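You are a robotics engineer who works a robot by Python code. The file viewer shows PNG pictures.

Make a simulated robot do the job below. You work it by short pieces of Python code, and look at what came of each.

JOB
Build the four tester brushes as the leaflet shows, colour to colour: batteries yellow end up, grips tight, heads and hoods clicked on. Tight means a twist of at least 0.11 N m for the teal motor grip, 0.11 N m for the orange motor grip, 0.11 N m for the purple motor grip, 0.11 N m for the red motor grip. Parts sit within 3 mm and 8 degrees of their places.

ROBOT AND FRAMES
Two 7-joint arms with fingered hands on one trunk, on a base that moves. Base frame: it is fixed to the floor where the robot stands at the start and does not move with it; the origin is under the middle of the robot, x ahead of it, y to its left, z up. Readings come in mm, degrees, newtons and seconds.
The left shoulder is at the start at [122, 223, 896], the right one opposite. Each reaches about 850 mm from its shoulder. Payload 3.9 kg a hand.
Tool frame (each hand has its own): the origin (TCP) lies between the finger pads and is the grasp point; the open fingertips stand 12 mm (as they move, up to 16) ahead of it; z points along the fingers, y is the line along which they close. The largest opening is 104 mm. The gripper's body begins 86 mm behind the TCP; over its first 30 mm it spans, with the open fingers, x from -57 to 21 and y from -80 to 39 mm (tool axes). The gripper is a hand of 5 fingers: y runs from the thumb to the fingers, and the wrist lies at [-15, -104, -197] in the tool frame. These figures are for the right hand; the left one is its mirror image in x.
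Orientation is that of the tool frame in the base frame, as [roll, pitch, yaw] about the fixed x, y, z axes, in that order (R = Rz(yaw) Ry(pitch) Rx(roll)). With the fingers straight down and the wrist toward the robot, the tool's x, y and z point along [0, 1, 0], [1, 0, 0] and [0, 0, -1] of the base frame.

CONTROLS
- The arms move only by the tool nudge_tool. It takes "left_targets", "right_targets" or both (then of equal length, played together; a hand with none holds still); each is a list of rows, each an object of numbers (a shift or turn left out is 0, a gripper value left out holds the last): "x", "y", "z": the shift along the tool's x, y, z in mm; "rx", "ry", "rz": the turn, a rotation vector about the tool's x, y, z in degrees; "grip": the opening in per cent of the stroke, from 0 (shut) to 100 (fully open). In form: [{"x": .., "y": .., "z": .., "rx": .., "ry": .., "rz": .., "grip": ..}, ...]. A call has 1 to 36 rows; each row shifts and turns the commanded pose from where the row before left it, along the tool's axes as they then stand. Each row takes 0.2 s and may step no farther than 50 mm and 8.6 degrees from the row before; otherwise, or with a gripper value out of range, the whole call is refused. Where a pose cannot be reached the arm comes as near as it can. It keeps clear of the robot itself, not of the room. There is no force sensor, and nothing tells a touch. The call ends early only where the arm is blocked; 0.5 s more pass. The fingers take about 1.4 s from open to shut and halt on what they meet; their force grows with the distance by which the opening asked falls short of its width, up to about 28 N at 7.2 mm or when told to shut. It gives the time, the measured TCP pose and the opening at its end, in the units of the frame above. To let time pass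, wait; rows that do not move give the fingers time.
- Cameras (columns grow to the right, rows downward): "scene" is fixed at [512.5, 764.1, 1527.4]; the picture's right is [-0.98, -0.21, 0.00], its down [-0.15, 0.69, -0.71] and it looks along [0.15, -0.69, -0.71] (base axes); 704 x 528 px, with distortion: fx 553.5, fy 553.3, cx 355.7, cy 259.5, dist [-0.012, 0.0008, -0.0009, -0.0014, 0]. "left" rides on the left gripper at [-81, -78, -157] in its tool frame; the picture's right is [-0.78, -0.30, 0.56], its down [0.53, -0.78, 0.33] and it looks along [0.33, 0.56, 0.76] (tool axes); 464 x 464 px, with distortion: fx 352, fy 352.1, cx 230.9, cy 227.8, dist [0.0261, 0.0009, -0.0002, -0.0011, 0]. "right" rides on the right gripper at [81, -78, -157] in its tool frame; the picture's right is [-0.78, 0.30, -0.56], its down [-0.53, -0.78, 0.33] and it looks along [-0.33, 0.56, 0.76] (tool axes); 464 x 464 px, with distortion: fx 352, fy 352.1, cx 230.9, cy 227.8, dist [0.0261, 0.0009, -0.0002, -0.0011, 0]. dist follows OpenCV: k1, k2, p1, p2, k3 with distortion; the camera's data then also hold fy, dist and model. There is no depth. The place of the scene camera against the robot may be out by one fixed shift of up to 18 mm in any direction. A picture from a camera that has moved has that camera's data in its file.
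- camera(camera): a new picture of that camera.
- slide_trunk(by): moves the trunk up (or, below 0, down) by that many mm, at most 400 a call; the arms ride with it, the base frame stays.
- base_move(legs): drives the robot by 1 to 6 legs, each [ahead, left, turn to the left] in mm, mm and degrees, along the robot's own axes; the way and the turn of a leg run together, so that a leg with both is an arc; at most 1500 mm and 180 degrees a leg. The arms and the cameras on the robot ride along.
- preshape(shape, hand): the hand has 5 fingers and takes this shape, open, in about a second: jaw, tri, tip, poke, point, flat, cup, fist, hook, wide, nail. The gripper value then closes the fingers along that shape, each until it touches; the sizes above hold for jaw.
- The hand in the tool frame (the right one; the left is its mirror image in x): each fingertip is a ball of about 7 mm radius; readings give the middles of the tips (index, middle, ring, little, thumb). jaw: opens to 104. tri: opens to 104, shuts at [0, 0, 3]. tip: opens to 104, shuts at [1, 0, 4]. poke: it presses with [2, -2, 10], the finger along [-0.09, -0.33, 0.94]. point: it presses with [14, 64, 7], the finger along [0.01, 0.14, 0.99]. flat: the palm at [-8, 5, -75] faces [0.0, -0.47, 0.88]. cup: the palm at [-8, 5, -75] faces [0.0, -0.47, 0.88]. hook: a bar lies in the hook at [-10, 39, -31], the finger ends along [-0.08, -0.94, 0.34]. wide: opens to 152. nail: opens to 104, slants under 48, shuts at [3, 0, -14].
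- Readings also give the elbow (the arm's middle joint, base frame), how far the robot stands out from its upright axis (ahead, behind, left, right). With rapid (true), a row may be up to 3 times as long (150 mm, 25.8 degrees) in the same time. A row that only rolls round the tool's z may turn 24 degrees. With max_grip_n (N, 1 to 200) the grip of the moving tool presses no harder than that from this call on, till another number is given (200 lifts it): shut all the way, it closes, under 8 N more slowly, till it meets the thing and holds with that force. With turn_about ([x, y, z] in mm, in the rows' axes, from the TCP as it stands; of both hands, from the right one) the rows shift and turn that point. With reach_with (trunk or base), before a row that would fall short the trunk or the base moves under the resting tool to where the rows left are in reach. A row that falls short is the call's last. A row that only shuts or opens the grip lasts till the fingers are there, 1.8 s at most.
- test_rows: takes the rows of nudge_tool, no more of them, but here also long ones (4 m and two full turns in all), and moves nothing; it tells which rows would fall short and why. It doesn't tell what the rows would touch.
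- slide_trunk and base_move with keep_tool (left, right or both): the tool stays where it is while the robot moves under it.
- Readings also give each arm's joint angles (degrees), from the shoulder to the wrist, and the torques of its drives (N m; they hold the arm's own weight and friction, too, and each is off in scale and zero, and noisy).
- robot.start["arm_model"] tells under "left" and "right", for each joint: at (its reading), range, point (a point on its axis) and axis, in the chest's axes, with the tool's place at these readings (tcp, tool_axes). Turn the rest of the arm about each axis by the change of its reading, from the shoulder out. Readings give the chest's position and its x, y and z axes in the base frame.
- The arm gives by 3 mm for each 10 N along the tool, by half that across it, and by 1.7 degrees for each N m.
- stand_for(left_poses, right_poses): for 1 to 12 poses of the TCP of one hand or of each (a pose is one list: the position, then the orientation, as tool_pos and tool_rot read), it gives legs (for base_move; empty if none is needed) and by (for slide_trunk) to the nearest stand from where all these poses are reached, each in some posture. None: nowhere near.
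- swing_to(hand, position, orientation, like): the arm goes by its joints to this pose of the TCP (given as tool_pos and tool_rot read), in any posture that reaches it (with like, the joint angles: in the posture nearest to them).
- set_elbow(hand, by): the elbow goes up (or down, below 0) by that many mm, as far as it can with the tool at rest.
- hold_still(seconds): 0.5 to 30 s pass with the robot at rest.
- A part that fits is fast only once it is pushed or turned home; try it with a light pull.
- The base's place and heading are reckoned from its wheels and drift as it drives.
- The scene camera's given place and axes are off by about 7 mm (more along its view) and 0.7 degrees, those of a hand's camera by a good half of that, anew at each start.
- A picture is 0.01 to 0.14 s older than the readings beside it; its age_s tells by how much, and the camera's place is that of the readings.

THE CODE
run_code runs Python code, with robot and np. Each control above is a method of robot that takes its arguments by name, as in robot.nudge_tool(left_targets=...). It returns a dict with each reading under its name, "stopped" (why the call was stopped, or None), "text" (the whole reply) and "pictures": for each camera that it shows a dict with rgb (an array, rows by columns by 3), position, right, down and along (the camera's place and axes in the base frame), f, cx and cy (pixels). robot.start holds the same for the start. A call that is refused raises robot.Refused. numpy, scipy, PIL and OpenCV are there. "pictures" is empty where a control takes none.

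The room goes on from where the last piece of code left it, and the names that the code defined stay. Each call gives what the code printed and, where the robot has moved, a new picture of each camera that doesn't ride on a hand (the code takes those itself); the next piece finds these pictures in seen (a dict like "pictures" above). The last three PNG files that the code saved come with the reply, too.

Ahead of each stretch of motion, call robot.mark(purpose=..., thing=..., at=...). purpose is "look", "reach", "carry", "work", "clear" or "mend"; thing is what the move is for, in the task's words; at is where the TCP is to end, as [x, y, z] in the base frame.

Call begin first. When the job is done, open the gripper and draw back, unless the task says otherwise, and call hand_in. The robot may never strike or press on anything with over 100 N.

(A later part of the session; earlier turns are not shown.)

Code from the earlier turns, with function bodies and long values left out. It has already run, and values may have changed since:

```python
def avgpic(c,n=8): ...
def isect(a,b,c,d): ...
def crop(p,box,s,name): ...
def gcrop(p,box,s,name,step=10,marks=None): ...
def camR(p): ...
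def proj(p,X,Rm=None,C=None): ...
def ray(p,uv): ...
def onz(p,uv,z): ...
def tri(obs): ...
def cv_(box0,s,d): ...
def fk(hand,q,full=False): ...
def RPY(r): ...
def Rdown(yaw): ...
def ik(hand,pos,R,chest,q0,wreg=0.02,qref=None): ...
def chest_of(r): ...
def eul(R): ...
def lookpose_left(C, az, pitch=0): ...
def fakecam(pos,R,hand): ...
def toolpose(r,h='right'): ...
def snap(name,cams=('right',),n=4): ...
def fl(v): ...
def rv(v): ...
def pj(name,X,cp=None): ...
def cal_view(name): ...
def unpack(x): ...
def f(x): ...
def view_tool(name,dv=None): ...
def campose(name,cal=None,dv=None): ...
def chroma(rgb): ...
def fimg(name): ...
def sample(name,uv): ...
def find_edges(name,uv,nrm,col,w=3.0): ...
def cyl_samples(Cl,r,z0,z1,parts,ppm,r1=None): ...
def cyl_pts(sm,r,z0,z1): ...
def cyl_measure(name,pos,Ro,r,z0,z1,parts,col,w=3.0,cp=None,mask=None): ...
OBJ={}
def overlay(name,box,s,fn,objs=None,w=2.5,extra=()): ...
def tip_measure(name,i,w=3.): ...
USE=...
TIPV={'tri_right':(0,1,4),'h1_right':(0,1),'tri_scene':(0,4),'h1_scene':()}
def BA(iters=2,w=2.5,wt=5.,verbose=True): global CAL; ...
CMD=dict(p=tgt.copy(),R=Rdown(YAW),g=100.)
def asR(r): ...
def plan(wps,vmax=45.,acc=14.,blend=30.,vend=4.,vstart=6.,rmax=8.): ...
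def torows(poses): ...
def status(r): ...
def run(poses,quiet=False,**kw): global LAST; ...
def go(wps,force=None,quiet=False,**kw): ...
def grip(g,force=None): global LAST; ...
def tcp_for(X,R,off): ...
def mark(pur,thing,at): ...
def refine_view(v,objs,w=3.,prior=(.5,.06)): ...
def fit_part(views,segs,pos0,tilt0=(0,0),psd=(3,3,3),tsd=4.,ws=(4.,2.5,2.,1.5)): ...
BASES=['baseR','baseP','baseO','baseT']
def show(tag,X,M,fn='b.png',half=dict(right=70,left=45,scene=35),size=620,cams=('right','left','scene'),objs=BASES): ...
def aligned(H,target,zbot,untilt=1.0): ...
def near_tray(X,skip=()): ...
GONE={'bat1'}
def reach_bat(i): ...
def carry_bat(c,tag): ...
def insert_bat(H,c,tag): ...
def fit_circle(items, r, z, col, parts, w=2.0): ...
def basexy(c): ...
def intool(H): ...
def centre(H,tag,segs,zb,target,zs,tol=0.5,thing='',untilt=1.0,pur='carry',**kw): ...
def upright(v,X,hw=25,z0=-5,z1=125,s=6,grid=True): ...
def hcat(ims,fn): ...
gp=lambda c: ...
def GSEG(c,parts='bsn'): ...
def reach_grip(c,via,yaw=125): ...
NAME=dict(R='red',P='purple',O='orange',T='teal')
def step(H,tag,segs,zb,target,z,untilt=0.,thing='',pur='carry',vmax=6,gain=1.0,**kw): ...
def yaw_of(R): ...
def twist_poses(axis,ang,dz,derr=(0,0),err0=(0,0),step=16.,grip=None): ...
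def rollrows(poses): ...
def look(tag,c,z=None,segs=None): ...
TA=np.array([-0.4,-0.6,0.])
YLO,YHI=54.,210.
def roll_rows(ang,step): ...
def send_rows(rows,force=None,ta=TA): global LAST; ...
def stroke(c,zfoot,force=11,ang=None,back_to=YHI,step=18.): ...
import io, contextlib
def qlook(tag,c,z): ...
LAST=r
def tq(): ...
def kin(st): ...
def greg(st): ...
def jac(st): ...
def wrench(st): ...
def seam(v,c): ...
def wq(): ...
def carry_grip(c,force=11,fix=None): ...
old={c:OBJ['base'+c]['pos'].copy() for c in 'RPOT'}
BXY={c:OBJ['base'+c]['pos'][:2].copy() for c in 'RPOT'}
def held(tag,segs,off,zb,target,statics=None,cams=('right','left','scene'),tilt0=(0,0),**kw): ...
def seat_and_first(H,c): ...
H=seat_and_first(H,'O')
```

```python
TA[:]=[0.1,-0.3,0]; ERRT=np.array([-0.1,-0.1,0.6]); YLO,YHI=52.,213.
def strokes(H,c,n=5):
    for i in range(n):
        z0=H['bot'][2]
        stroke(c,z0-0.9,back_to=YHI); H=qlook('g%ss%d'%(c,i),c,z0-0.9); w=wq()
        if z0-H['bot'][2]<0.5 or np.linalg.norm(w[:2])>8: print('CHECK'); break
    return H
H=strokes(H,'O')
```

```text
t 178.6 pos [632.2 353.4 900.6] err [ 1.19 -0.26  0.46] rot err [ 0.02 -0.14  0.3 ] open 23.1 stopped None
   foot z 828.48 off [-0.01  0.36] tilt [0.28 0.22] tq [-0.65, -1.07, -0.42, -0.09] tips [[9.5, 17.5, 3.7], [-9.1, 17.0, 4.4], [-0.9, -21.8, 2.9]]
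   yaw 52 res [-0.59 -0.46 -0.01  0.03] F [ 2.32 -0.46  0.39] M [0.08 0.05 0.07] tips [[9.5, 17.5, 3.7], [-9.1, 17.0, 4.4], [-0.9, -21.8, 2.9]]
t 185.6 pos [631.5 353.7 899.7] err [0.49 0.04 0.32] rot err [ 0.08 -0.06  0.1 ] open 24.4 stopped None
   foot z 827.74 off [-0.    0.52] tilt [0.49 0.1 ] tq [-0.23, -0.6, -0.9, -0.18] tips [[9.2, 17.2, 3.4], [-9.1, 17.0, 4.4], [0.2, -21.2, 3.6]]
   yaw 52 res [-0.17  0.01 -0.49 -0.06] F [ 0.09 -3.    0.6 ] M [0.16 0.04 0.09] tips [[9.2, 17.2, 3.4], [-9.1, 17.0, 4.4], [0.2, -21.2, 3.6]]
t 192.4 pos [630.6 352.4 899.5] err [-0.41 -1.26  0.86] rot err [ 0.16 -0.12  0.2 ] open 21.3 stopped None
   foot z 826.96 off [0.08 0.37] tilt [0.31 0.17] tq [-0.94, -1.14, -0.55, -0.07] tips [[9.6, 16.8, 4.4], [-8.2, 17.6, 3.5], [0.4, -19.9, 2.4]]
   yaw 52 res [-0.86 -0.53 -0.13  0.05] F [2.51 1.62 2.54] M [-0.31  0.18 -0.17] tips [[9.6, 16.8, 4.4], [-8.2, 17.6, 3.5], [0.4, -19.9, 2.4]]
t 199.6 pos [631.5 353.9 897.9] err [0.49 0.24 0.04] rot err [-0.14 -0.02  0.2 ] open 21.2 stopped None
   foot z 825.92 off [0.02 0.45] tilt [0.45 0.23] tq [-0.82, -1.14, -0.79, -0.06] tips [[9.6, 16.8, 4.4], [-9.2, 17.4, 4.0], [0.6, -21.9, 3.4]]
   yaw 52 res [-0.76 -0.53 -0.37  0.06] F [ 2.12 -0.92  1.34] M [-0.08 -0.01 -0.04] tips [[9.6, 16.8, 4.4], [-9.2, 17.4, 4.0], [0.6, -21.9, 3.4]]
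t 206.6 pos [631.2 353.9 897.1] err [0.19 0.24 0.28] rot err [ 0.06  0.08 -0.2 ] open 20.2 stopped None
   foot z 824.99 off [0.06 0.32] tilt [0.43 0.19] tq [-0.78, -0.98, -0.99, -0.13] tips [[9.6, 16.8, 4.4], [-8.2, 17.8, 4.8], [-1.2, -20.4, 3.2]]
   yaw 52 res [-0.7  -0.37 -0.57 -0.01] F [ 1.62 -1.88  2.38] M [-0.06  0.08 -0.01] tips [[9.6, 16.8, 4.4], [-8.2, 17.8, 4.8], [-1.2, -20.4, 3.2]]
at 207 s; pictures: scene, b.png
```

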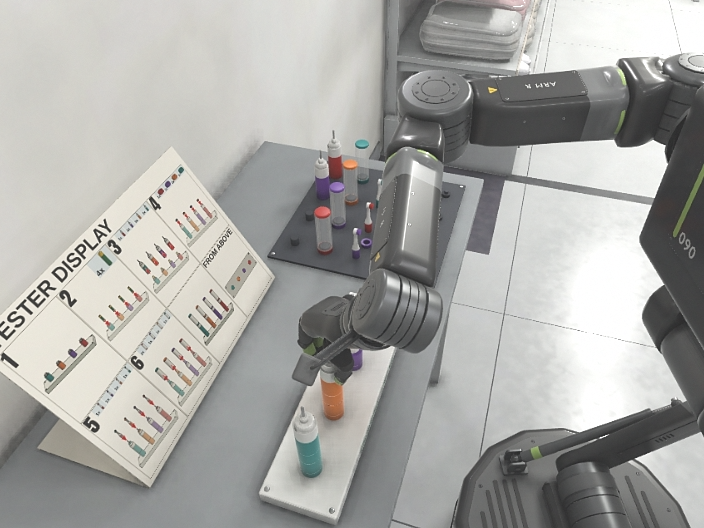

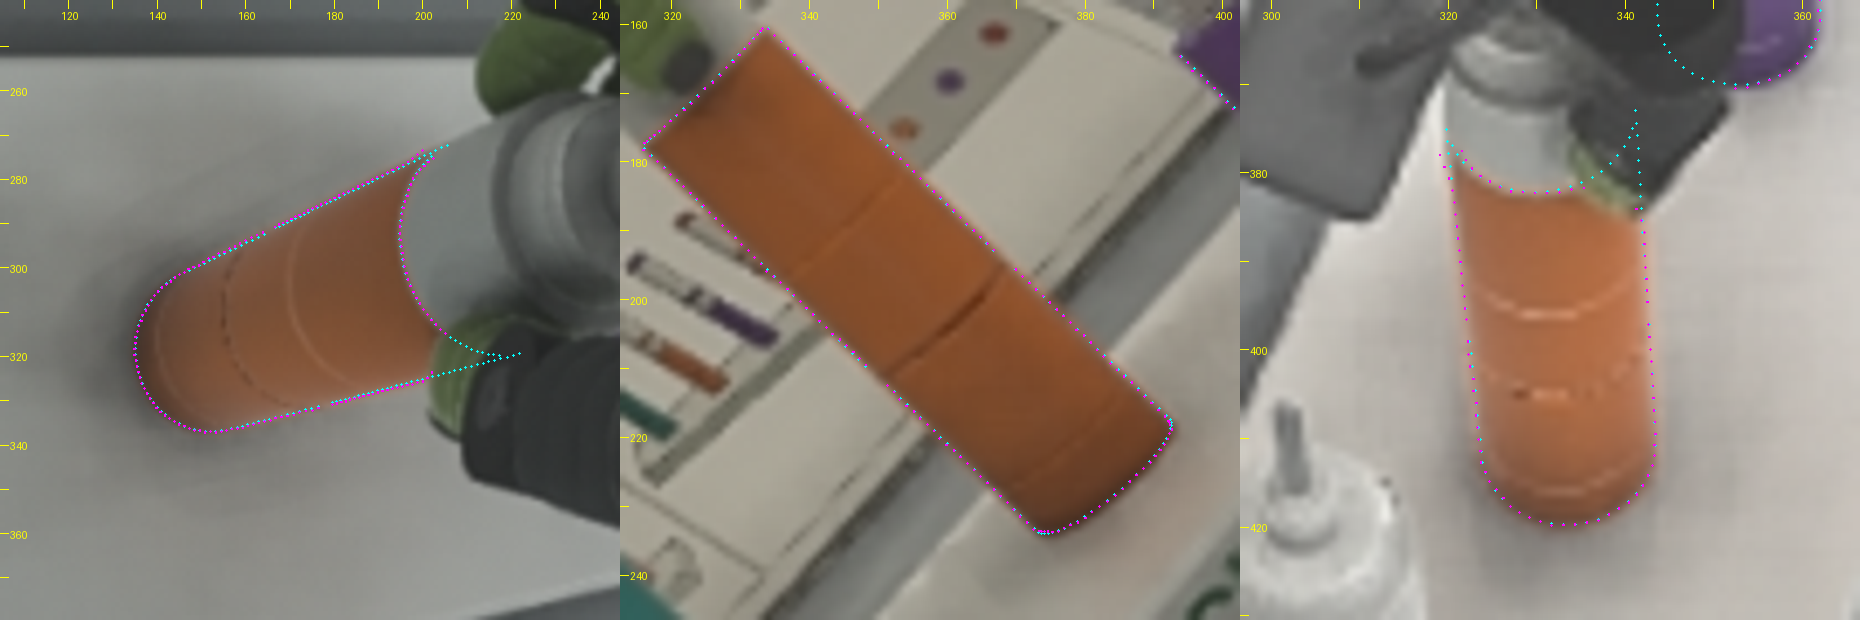

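```python
stroke('O',824.3,force=12,back_to=YHI+2,ang=130); w=wq()
def tighten(c,ymin=46):
    while yaw_of(CMD['R'])-14>=ymin:
        send_rows(roll_rows(14,8.)); w=wq()
        th_=LAST['right_fingertips'][4][0]
        if (w[5]<-0.27 and th_<-1.8) or np.linalg.norm(w[:2])>7: return True
    return False
print(tighten('O')); H=qlook('gOt','O',824.2); print(LAST['right_joint angles'])
```

```text
t 213.1 pos [630.2 354.9 896.7] err [-0.92  1.1   0.6 ] rot err [-0.02 -0.2  -0.1 ] open 23.5 stopped None
   yaw 85 res [-1.24 -0.58 -0.84  0.02] F [ 2.58 -2.9   0.77] M [-0.04 -0.09 -0.12] tips [[9.0, 17.5, 3.9], [-8.9, 18.2, 4.1], [-2.7, -19.1, 2.8]]
t 214.2 pos [630.5 354.  896.8] err [-0.58  0.26  0.7 ] rot err [ 0.09 -0.35 -0.  ] open 23.3 stopped None
   yaw 71 res [-1.47 -0.62 -0.85  0.13] F [ 3.01 -1.83  0.83] M [-0.24 -0.01 -0.31] tips [[9.0, 17.5, 3.9], [-9.0, 18.2, 3.6], [-3.4, -19.4, 2.2]]
True
   foot z 824.42 off [-0.04  0.3 ] tilt [0.16 0.09] tq [-0.71, -1.35, -1.06, 0.01] tips [[9.0, 17.5, 3.9], [-9.0, 18.2, 3.6], [-3.4, -19.4, 2.2]]
[83.4, 12.2, -89.2, 94.0, 46.1, -104.4, 111.3]
at 214 s; pictures: scene, b.png
```

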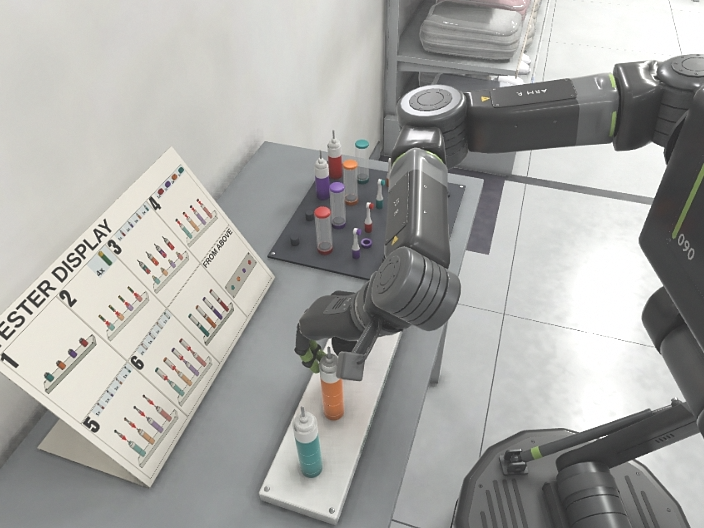

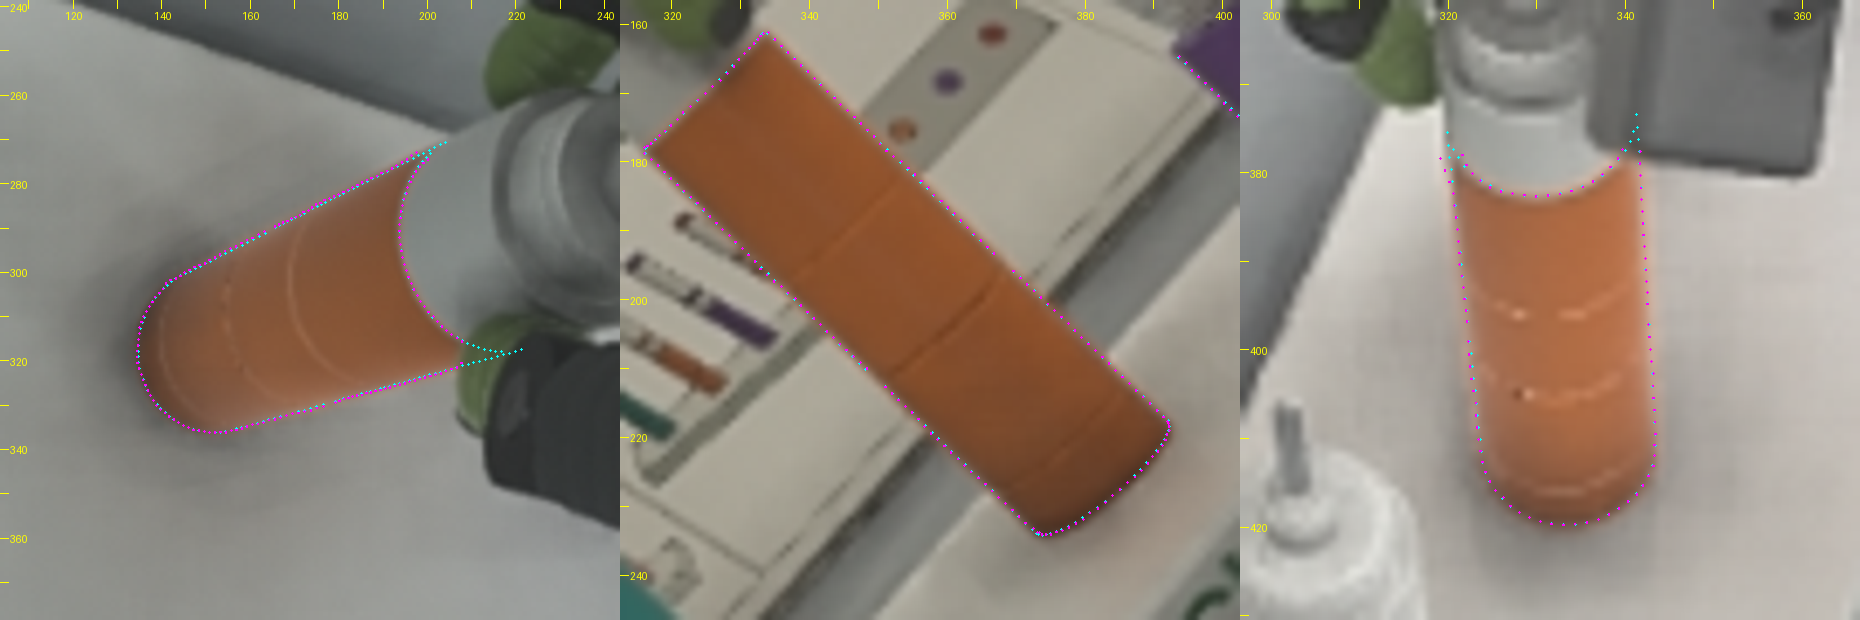

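```python
mark('work','orange motor grip',CMD['p']); send_rows(roll_rows(14,8.)); w=wq()
```

```text
t 215.1 pos [630.3 353.9 896.7] err [-0.73  0.22  0.6 ] rot err [-0.16 -0.25  0.3 ] open 23.2 stopped None
   yaw 57 res [-1.41 -0.63 -0.56  0.23] F [ 3.27 -0.88 -0.14] M [-0.23 -0.05 -0.32] tips [[9.0, 17.5, 3.9], [-9.1, 16.9, 2.7], [-3.4, -19.4, 2.2]]
at 215 s; pictures: scene
```

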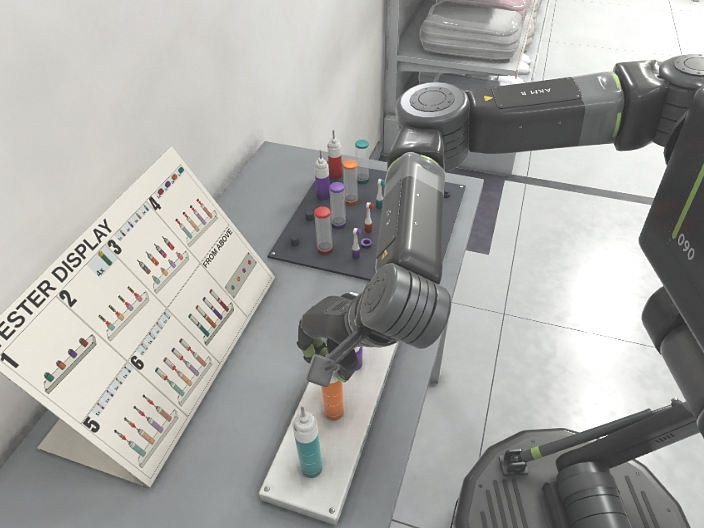

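```python
mark('clear','orange motor grip',CMD['p']); grip(44); wq()
p0=CMD['p'].copy(); GG=np.array([-0.1,0.2,72.8]); ERR=np.array([0.5,-0.4,0.])
reach_grip('P',[([p0[0],p0[1],985],None,46)],yaw=122)
```

```text
t 216.8 pos [630.6 353.4 896.8] err [-0.43 -0.28  0.7 ] rot err [-0.19 -0.11  0.1 ] open 46.1 stopped None
 tips [[8.0, 30.2, 3.8], [-9.7, 28.7, 4.2], [-24.8, -7.3, -56.6], [-36.1, -9.5, -62.0], [-1.1, -31.1, 3.2]]
   yaw 57 res [ 0.07  0.03 -0.02  0.01] F [-0.38  0.33 -0.36] M [-0.09 -0.09 -0.04] tips [[8.0, 30.2, 3.8], [-9.7, 28.7, 4.2], [-1.1, -31.1, 3.2]]
t 221.4 pos [ 780.8 -164.1  838.5] err [1.14 0.92 0.  ] rot err [0.17 0.11 0.  ] open 47.8 stopped None
fit med 0.31 sd [0.21 0.12 0.29 0.09 0.1 ] n [('r', 103)]
grip in tool [-1.4  -1.87 72.99] [82.9, 71.6, -100.0, 61.2, 122.9, -41.0, -43.6]
at 221 s; pictures: scene, b.png
```

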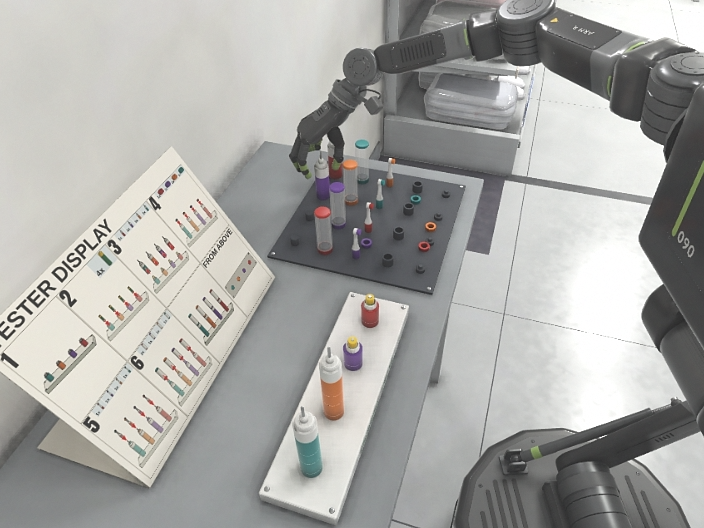

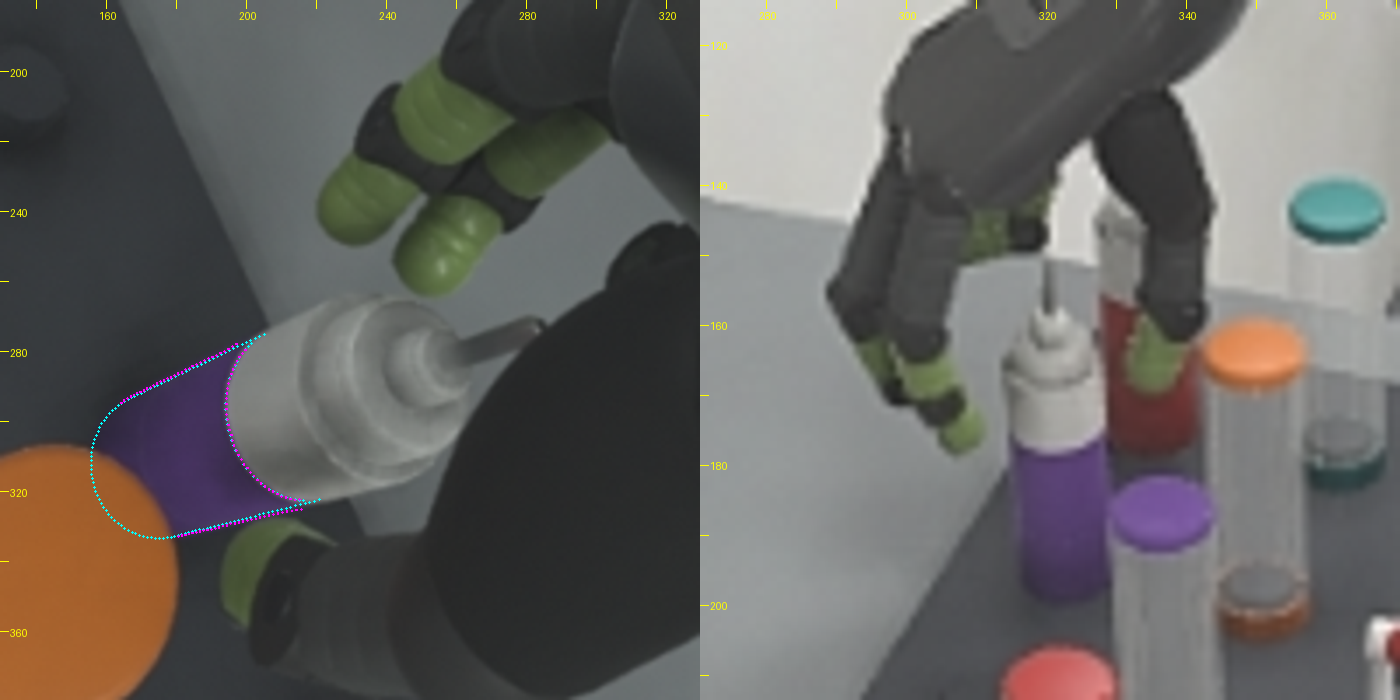

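```python
def carry_grip(c,force=11,fix=None):
    if fix is not None:
        mark('reach',NAME[c]+' motor grip',CMD['p']); run([(CMD['p']+CMD['R']@np.array(fix,float),CMD['R'],CMD['g']),(CMD['p']+CMD['R']@np.array(fix,float),CMD['R'],0.)],max_grip_n=force)
    else: grip(0,force=force)
    GONE.add('grip'+c)
    h=tcp_for([*basexy(c),852],YHI,[0,-0.3,72.8])-np.array([-0.2,-0.2,0.6]); p0=CMD['p'].copy()
    mark('carry',NAME[c]+' motor grip',h)
    go([([p0[0],p0[1],968],),([h[0],h[1],968],YHI),(h,)],blend=[35,25],vmax=42,acc=9,vstart=4)
    print(LAST['right_fingertips'],LAST['right_joint angles'])
    tag='g%sh'%c; snap(tag,('right','left','scene'))
    return held(tag,GSEG(c),[0,-0.3,72.8],0,basexy(c),ws=(6,4,2.5,2,1.5))
H=carry_grip('P',fix=[-1.1,-1.5,0])
if np.linalg.norm(H['bot'][:2]-basexy('P'))<3.5 and np.linalg.norm(H['tilt'])<2.5:
    H=step(H,'gPi',GSEG('P'),0,basexy('P'),836.,untilt=float(np.linalg.norm(H['tilt'])>0.9),thing='purple motor grip')
```

```text
t 223.1 pos [ 780.4 -165.9  838.3] err [ 1.43  0.84 -0.2 ] rot err [0.17 0.11 0.  ] open 26.1 stopped None
t 228.2 pos [620.6 264.4 926.4] err [-0.28 -0.46  2.2 ] rot err [-0.14  0.03  0.  ] open 23.4 stopped None
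[[7.2, 18.4, 3.3], [-8.9, 18.6, 3.6], [-24.9, -5.6, -66.0], [-37.2, -5.0, -71.1], [-0.4, -20.0, 2.8]] [92.5, 37.4, -94.4, 84.4, 124.3, -69.1, -69.0]
fit med 0.1 sd [0.1  0.13 0.15 0.18 0.21] n [('r', 122), ('l', 111), ('s', 50)]
tcp [620.48 263.52 925.32] cmd err [-0.4  -1.34  1.12] | ref [621.15 262.72 852.31] in tool [-0.27 -0.88 73.01] tilt [-1.8  -0.68] | bottom [621.15 262.72 852.31] off target [ 0.31 -1.7 ]
t 229.3 pos [621.5 264.1 907.9] err [ 0.06 -0.16  0.02] rot err [-0.16 -0.09  0.01] open 23.4 stopped None
 torques [16.38, 0.41, 7.82, 0.12, 0.7, 0.2, -0.18] tips [[7.2, 18.4, 3.3], [-8.9, 18.6, 3.6], [-0.4, -20.0, 2.8]]
fit med 0.15 sd [0.1  0.18 0.17 0.22 0.21] n [('r', 111), ('l', 112), ('s', 51)]
tcp [621.45 263.71 907.86] cmd err [ 0.01 -0.55 -0.02] | ref [621.24 264.73 835.95] in tool [ 0.09 -1.17 71.91] tilt [ 0.14 -0.01] | bottom [621.24 264.73 835.95] off target [0.4  0.32]
at 229 s; pictures: scene, b.png
```

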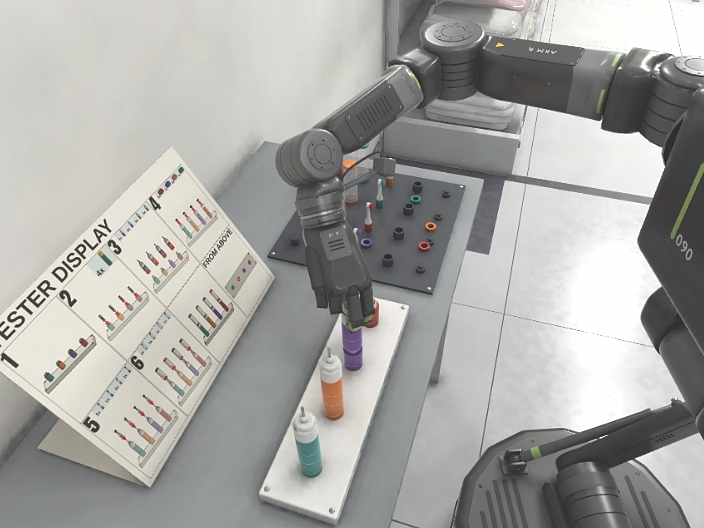

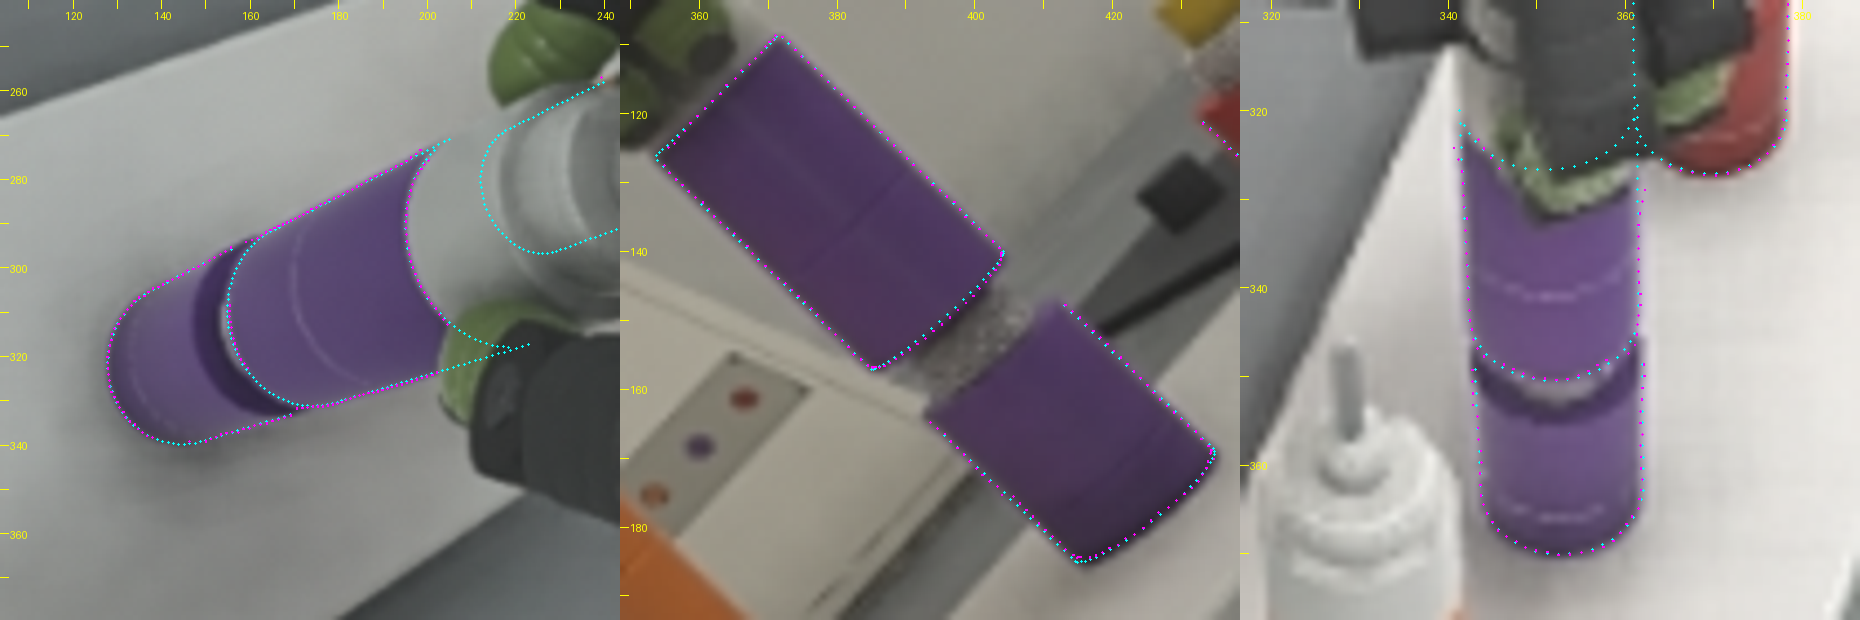

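```python
def seat_and_first(H,c):
    H=step(H,'g%sj'%c,GSEG(c,'sn'),0,basexy(c),827.8,thing=NAME[c]+' motor grip',vmax=3,gain=.8)
    if H['bot'][2]<830.9 and np.linalg.norm(H['tilt'])<1.5:
        mark('work',NAME[c]+' motor grip',CMD['p'])
        if np.degrees(np.arccos(-CMD['R'][2,2]))>0.3:
            run(twist_poses(basexy(c),yaw_of(CMD['R'])-YLO,0,derr=-0.5*(H['tp']-CMD['p'])[:2],err0=(H['tp']-CMD['p'])[:2],step=8.4))
        else:
            ta=H['Rt'].T@(np.r_[basexy(c),H['tp'][2]]-H['tp']); ta[2]=0; print('axis in tool',ta)
            send_rows(roll_rows(yaw_of(CMD['R'])-YLO,15.),ta=ta*0.7+TA*0.3)
        wq(); H=qlook('g%sk'%c,c,829.4)
    else: print('NOT SEATED')
    return H
H=seat_and_first(H,'P')
```

```text
t 230.4 pos [621.4 263.7 903.6] err [ 0.28 -0.31  3.87] rot err [-0.19 -0.23  0.1 ] open 22.2 stopped None
 torques [14.8, 0.46, 5.86, 0.18, 0.26, 0.01, -0.13] tips [[8.8, 17.8, 3.8], [-8.9, 18.6, 3.6], [-0.4, -20.0, 2.8]]
fit med 0.04 sd [0.1  0.22 0.18 0.25 0.19] n [('r', 81), ('l', 85), ('s', 28)]
tcp [621.44 263.75 902.81] cmd err [ 0.32 -0.25  3.08] | ref [620.89 264.21 830.45] in tool [ 0.73 -1.37 72.34] tilt [-0.36 -0.08] | bottom [620.89 264.21 830.45] off target [ 0.05 -0.2 ]
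t 235.0 pos [620.1 264.4 902.2] err [ 0.2  -0.57  2.47] rot err [ 0.14 -0.   -0.1 ] open 21.4 stopped None
   yaw 52 res [-0.17  0.28  0.22 -0.04] F [ 0.67  1.03 -4.59] M [-0.29  0.01 -0.13] tips [[8.9, 17.0, 4.0], [-8.5, 17.0, 4.4], [-0.3, -20.3, 2.8]]
   foot z 829.49 off [ 0.01 -0.01] tilt [0.08 0.23] tq [-0.68, -0.29, -0.3, -0.16] tips [[8.9, 17.0, 4.0], [-8.5, 17.0, 4.4], [-0.3, -20.3, 2.8]]
at 235 s; pictures: scene, b.png
```

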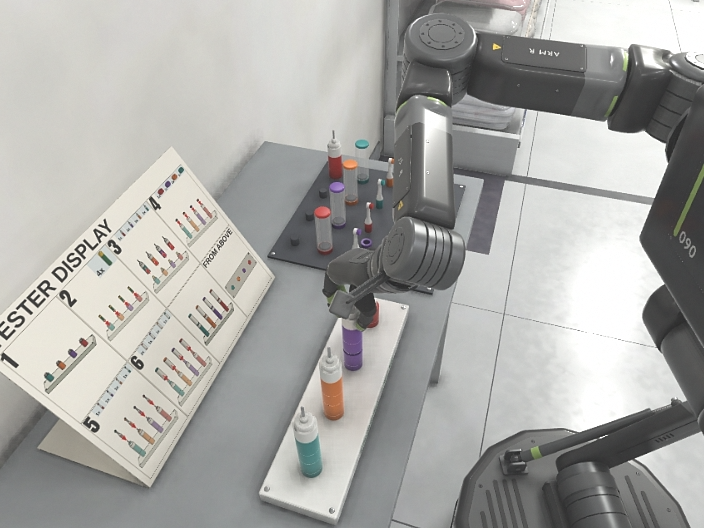

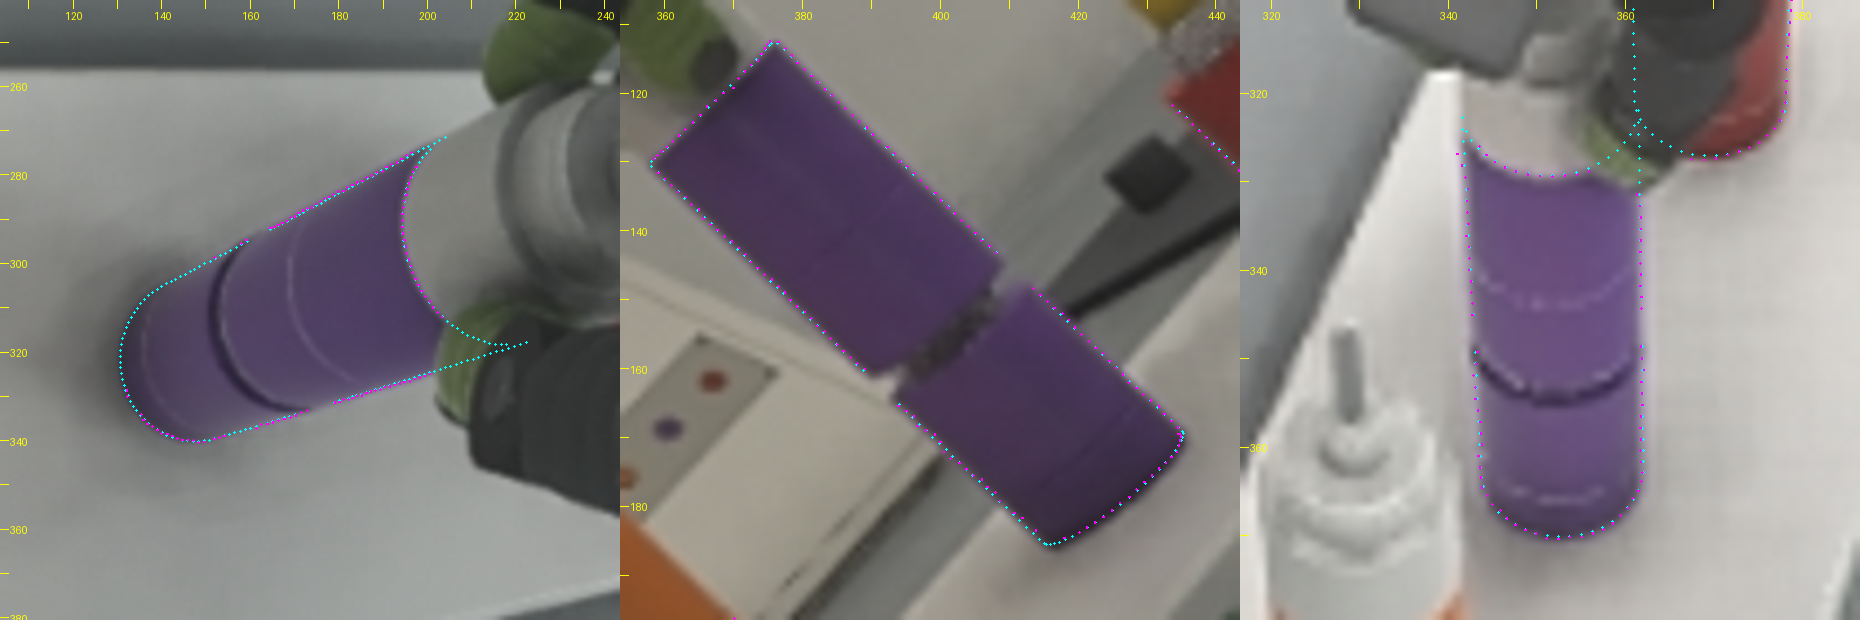

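```python
H=strokes(H,'P')
```

```text
t 242.1 pos [621.3 265.6 899.3] err [ 0.18  1.35 -1.09] rot err [ 0.21 -0.06  0.2 ] open 23.7 stopped None
   foot z 828.83 off [0.01 0.05] tilt [-0.28  0.2 ] tq [-1.01, -1.14, -0.96, -0.01] tips [[8.9, 17.4, 3.4], [-9.2, 17.8, 4.3], [-0.3, -20.3, 2.8]]
   yaw 52 res [-0.9  -0.56 -0.5   0.11] F [ 2.3  -0.75 -0.24] M [-0.25 -0.21 -0.12] tips [[8.9, 17.4, 3.4], [-9.2, 17.8, 4.3], [-0.3, -20.3, 2.8]]
t 249.2 pos [621.5 264.  900.3] err [ 0.38 -0.25  0.57] rot err [ 0.06  0.07 -0.4 ] open 21.0 stopped None
   foot z 827.78 off [-0.25  0.59] tilt [0.94 0.37] tq [-0.82, -0.96, -0.49, -0.09] tips [[9.9, 16.3, 4.1], [-8.3, 17.3, 3.8], [-0.7, -20.8, 2.6]]
   yaw 52 res [-0.79 -0.38 -0.03  0.03] F [2.48 1.16 0.13] M [-0.23  0.13 -0.11] tips [[9.9, 16.3, 4.1], [-8.3, 17.3, 3.8], [-0.7, -20.8, 2.6]]
t 256.5 pos [621.5 262.9 899.2] err [ 0.38 -1.35  0.52] rot err [ 0.1 -0.2  0.2] open 23.8 stopped None
   foot z 826.77 off [0.04 0.17] tilt [0.49 0.16] tq [-1.19, -1.29, -0.6, -0.04] tips [[9.1, 17.6, 3.7], [-8.3, 17.3, 3.8], [0.3, -20.1, 3.2]]
   yaw 52 res [-1.05 -0.71 -0.13  0.08] F [3.23 1.52 1.99] M [-0.26  0.11 -0.12] tips [[9.1, 17.6, 3.7], [-8.3, 17.3, 3.8], [0.3, -20.1, 3.2]]
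t 263.4 pos [621.7 263.9 898.7] err [ 0.58 -0.35  1.03] rot err [-0.04 -0.22 -0.3 ] open 21.6 stopped None
   foot z 826.01 off [0.02 0.03] tilt [-0.02  0.17] tq [-0.74, -1.29, -0.24, -0.03] tips [[9.2, 16.0, 4.2], [-8.2, 17.7, 3.9], [-1.3, -21.4, 3.2]]
   yaw 52 res [-0.69 -0.71  0.23  0.09] F [2.6  3.27 1.38] M [-0.32  0.   -0.1 ] tips [[9.2, 16.0, 4.2], [-8.2, 17.7, 3.9], [-1.3, -21.4, 3.2]]
t 270.7 pos [620.4 264.2 896. ] err [-0.72 -0.05 -0.91] rot err [ 0.11 -0.34  0.1 ] open 21.3 stopped None
   foot z 825.14 off [-0.7  0.9] tilt [0.05 0.1 ] tq [-0.96, -1.36, -0.51, -0.05] tips [[9.5, 16.3, 3.5], [-9.5, 17.0, 3.8], [-1.3, -19.6, 2.3]]
   yaw 52 res [-1.   -0.78 -0.05  0.07] F [ 3.52  0.92 -0.44] M [-0.22 -0.1  -0.02] tips [[9.5, 16.3, 3.5], [-9.5, 17.0, 3.8], [-1.3, -19.6, 2.3]]
at 271 s; pictures: scene, b.png
```

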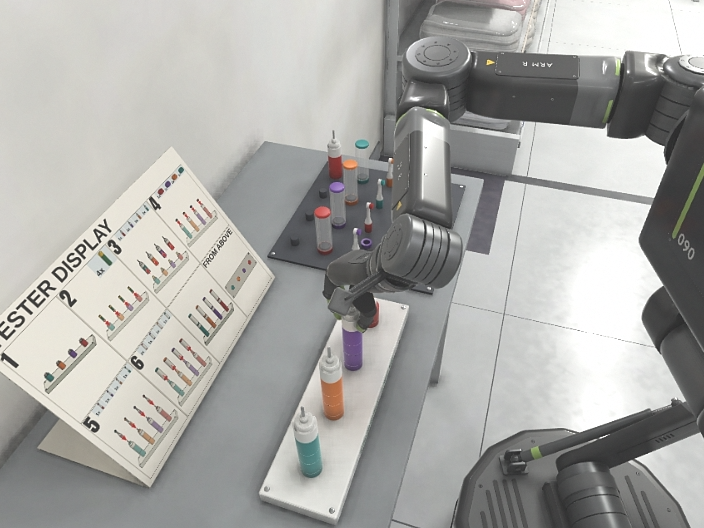

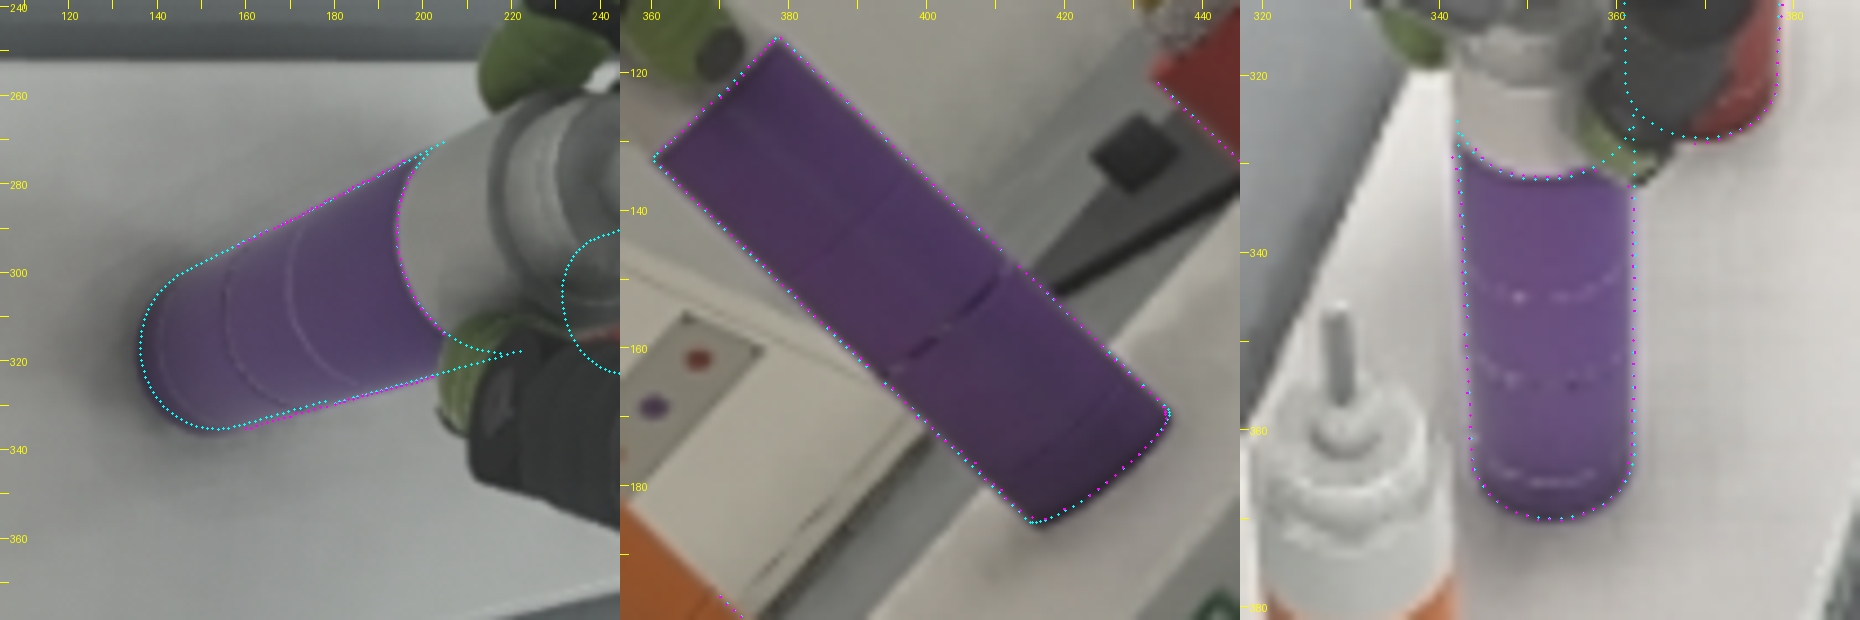

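```python
stroke('P',824.4,force=12,back_to=YHI+2,ang=138); w=wq()
print(tighten('P')); H=qlook('gPt','P',824.3); print(LAST['right_joint angles'])
```

```text
t 278.0 pos [620.9 264.1 895.8] err [-0.31 -0.25 -0.4 ] rot err [-0.16 -0.27  0.1 ] open 21.9 stopped None
   yaw 77 res [-0.49 -0.11 -0.05  0.18] F [0.98 0.54 0.01] M [-0.05  0.07 -0.22] tips [[8.4, 17.3, 2.8], [-9.5, 17.0, 3.8], [-3.1, -20.4, 2.8]]
t 279.0 pos [620.6 263.9 895.8] err [-0.56 -0.39 -0.4 ] rot err [-0.14 -0.27  0.1 ] open 22.5 stopped None
   yaw 63 res [-0.89 -0.4   0.11  0.21] F [ 2.55  1.89 -0.37] M [-0.18  0.07 -0.27] tips [[8.4, 17.3, 2.8], [-9.5, 17.0, 3.8], [-3.1, -20.5, 1.7]]
t 280.1 pos [620.5 261.5 897.2] err [-0.6  -2.74  1.  ] rot err [-0.08  0.07  0.3 ] open 22.1 stopped None
   yaw 49 res [-1.07 -0.89  0.47  0.34] F [3.6  5.2  2.28] M [-0.35  0.1  -0.38] tips [[8.8, 17.6, 3.8], [-8.8, 15.8, 4.0], [-3.5, -18.0, 2.1]]
True
   foot z 824.40 off [-0.05  0.27] tilt [0.59 0.13] tq [-1.06, -1.44, -0.01, 0.22] tips [[8.8, 17.6, 3.8], [-8.8, 15.8, 4.0], [-3.5, -18.0, 2.1]]
[91.7, 20.7, -99.2, 102.2, 61.5, -108.2, 135.5]
at 280 s; pictures: scene, b.png
```

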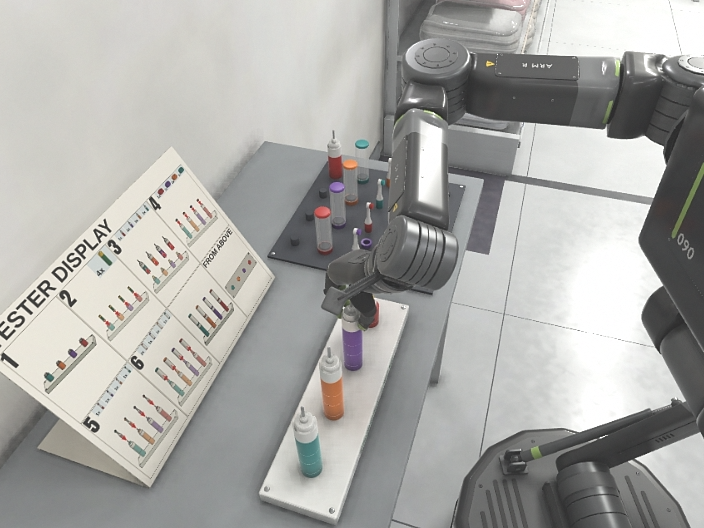

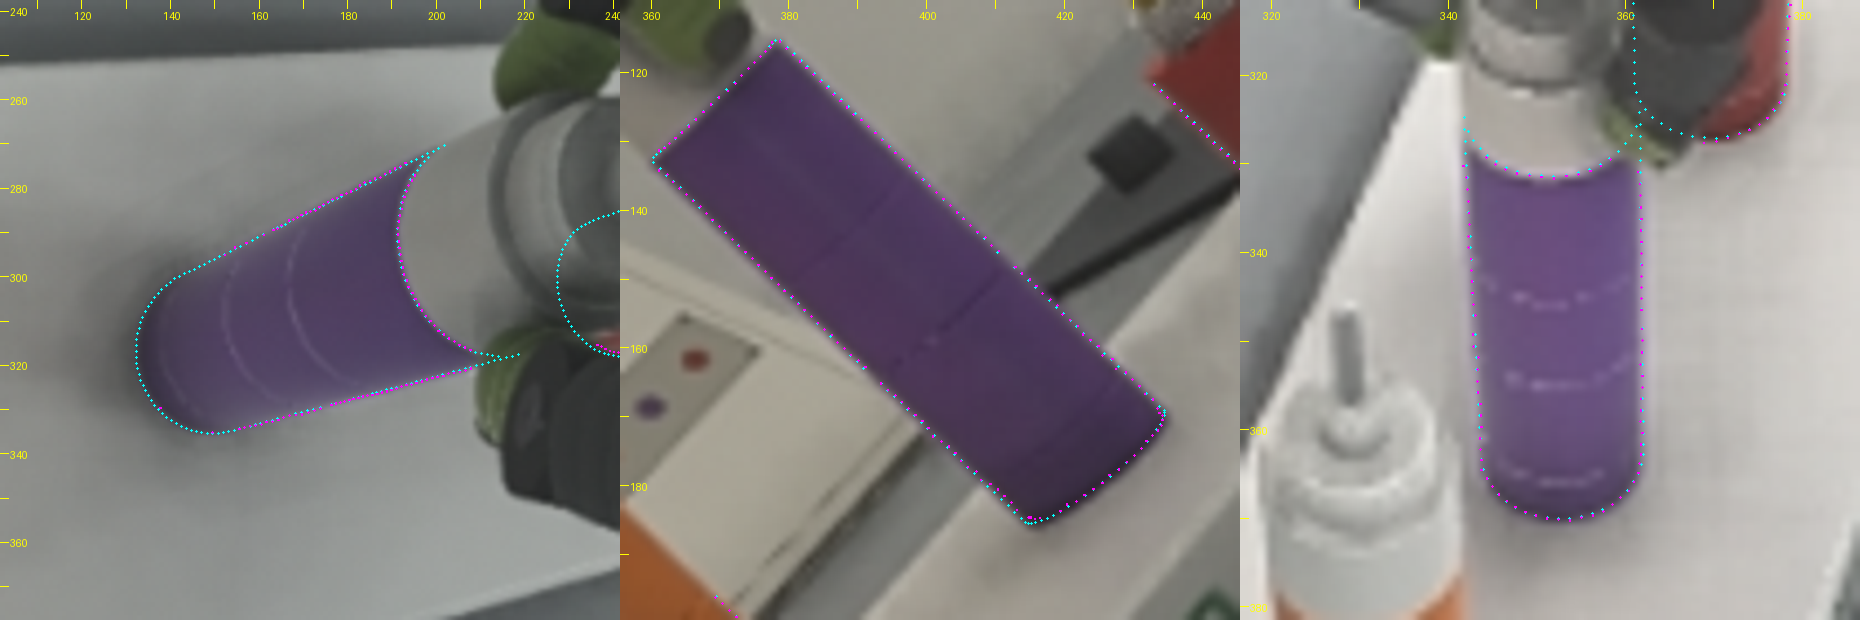

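```python
mark('clear','purple motor grip',CMD['p']); grip(44); wq()
p0=CMD['p'].copy(); ERR=np.array([0.9,0.3,0.])
reach_grip('R',[([p0[0],p0[1],985],None,46)],yaw=120)
```

```text
t 281.7 pos [621.6 263.1 898.8] err [ 0.5  -1.14  2.6 ] rot err [-0.  -0.  -0.1] open 46.6 stopped None
 tips [[9.2, 30.6, 4.9], [-8.8, 30.1, 4.4], [-24.9, -7.0, -56.5], [-36.1, -8.0, -61.9], [-1.0, -30.2, 2.4]]
   yaw 49 res [-0.03  0.03 -0.02 -0.02] F [ 0.17 -0.72 -0.45] M [0.09 0.02 0.05] tips [[9.2, 30.6, 4.9], [-8.8, 30.1, 4.4], [-1.0, -30.2, 2.4]]
t 286.3 pos [ 770.3 -248.1  840.2] err [-0.09 -2.77  1.7 ] rot err [ 0.22  0.01 -0.3 ] open 45.9 stopped None
fit med 0.29 sd [0.22 0.11 0.3  0.09 0.1 ] n [('r', 121)]
grip in tool [-0.48  2.19 73.92] [84.1, 72.1, -105.7, 47.3, 138.7, -46.5, -60.2]
at 286 s; pictures: scene, b.png
```

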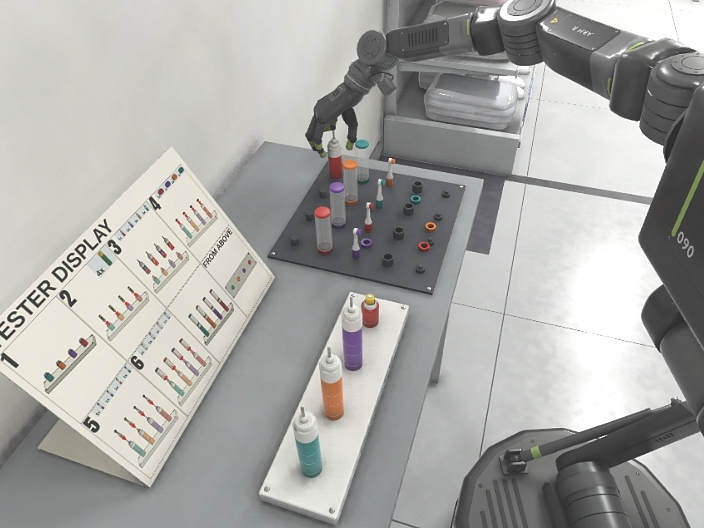

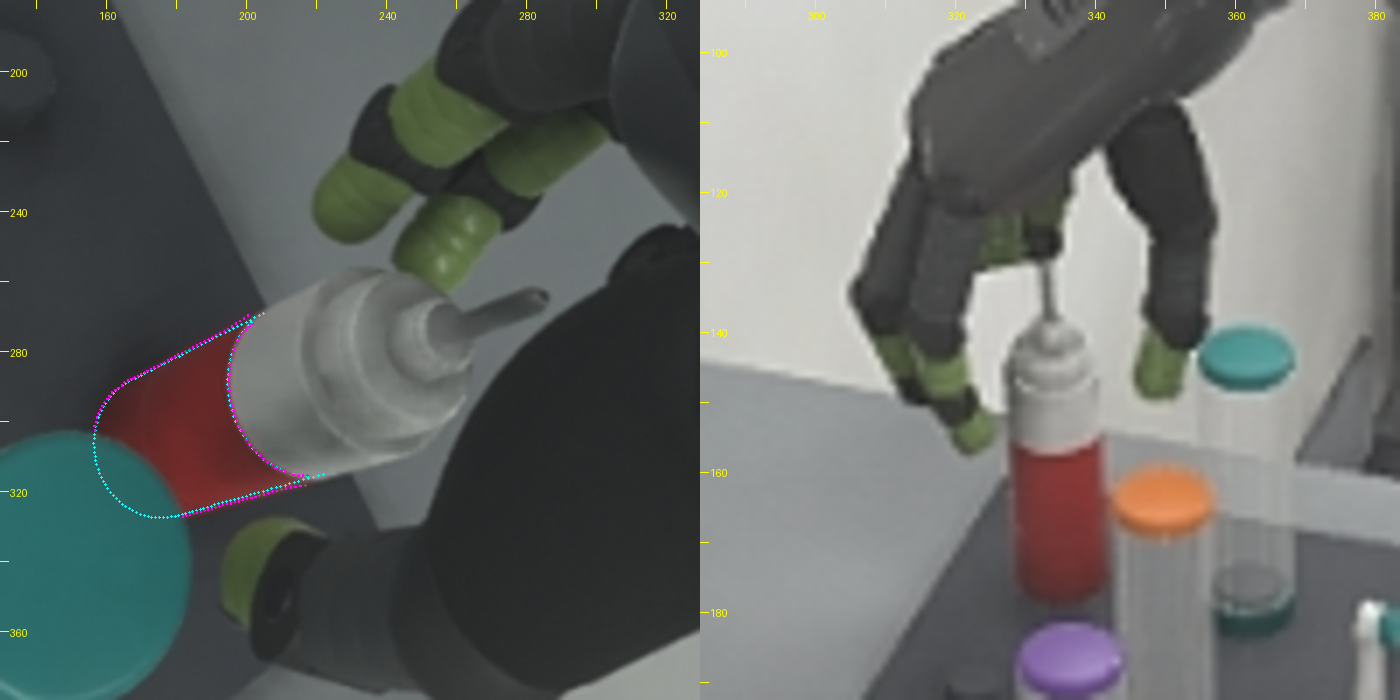

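```python
h=tcp_for([*basexy('R'),852],YHI,[0,-0.3,72.8]); p0=CMD['p'].copy()
t=robot.test_rows(right_targets=torows(plan([([p0[0],p0[1],968],),([h[0],h[1],968],YHI),(h,)],blend=[35,25],vmax=42,acc=9,vstart=4))); print(t['text'])
```

```text
every row is in reach
right fingertips at the last pose, as now bent (base frame): [[587.0, 196.0, 920.0], [602.0, 205.0, 921.0], [636.0, 182.0, 981.0], [646.0, 187.0, 987.0], [628.0, 148.0, 922.0]]
at 286 s; pictures: scene
```

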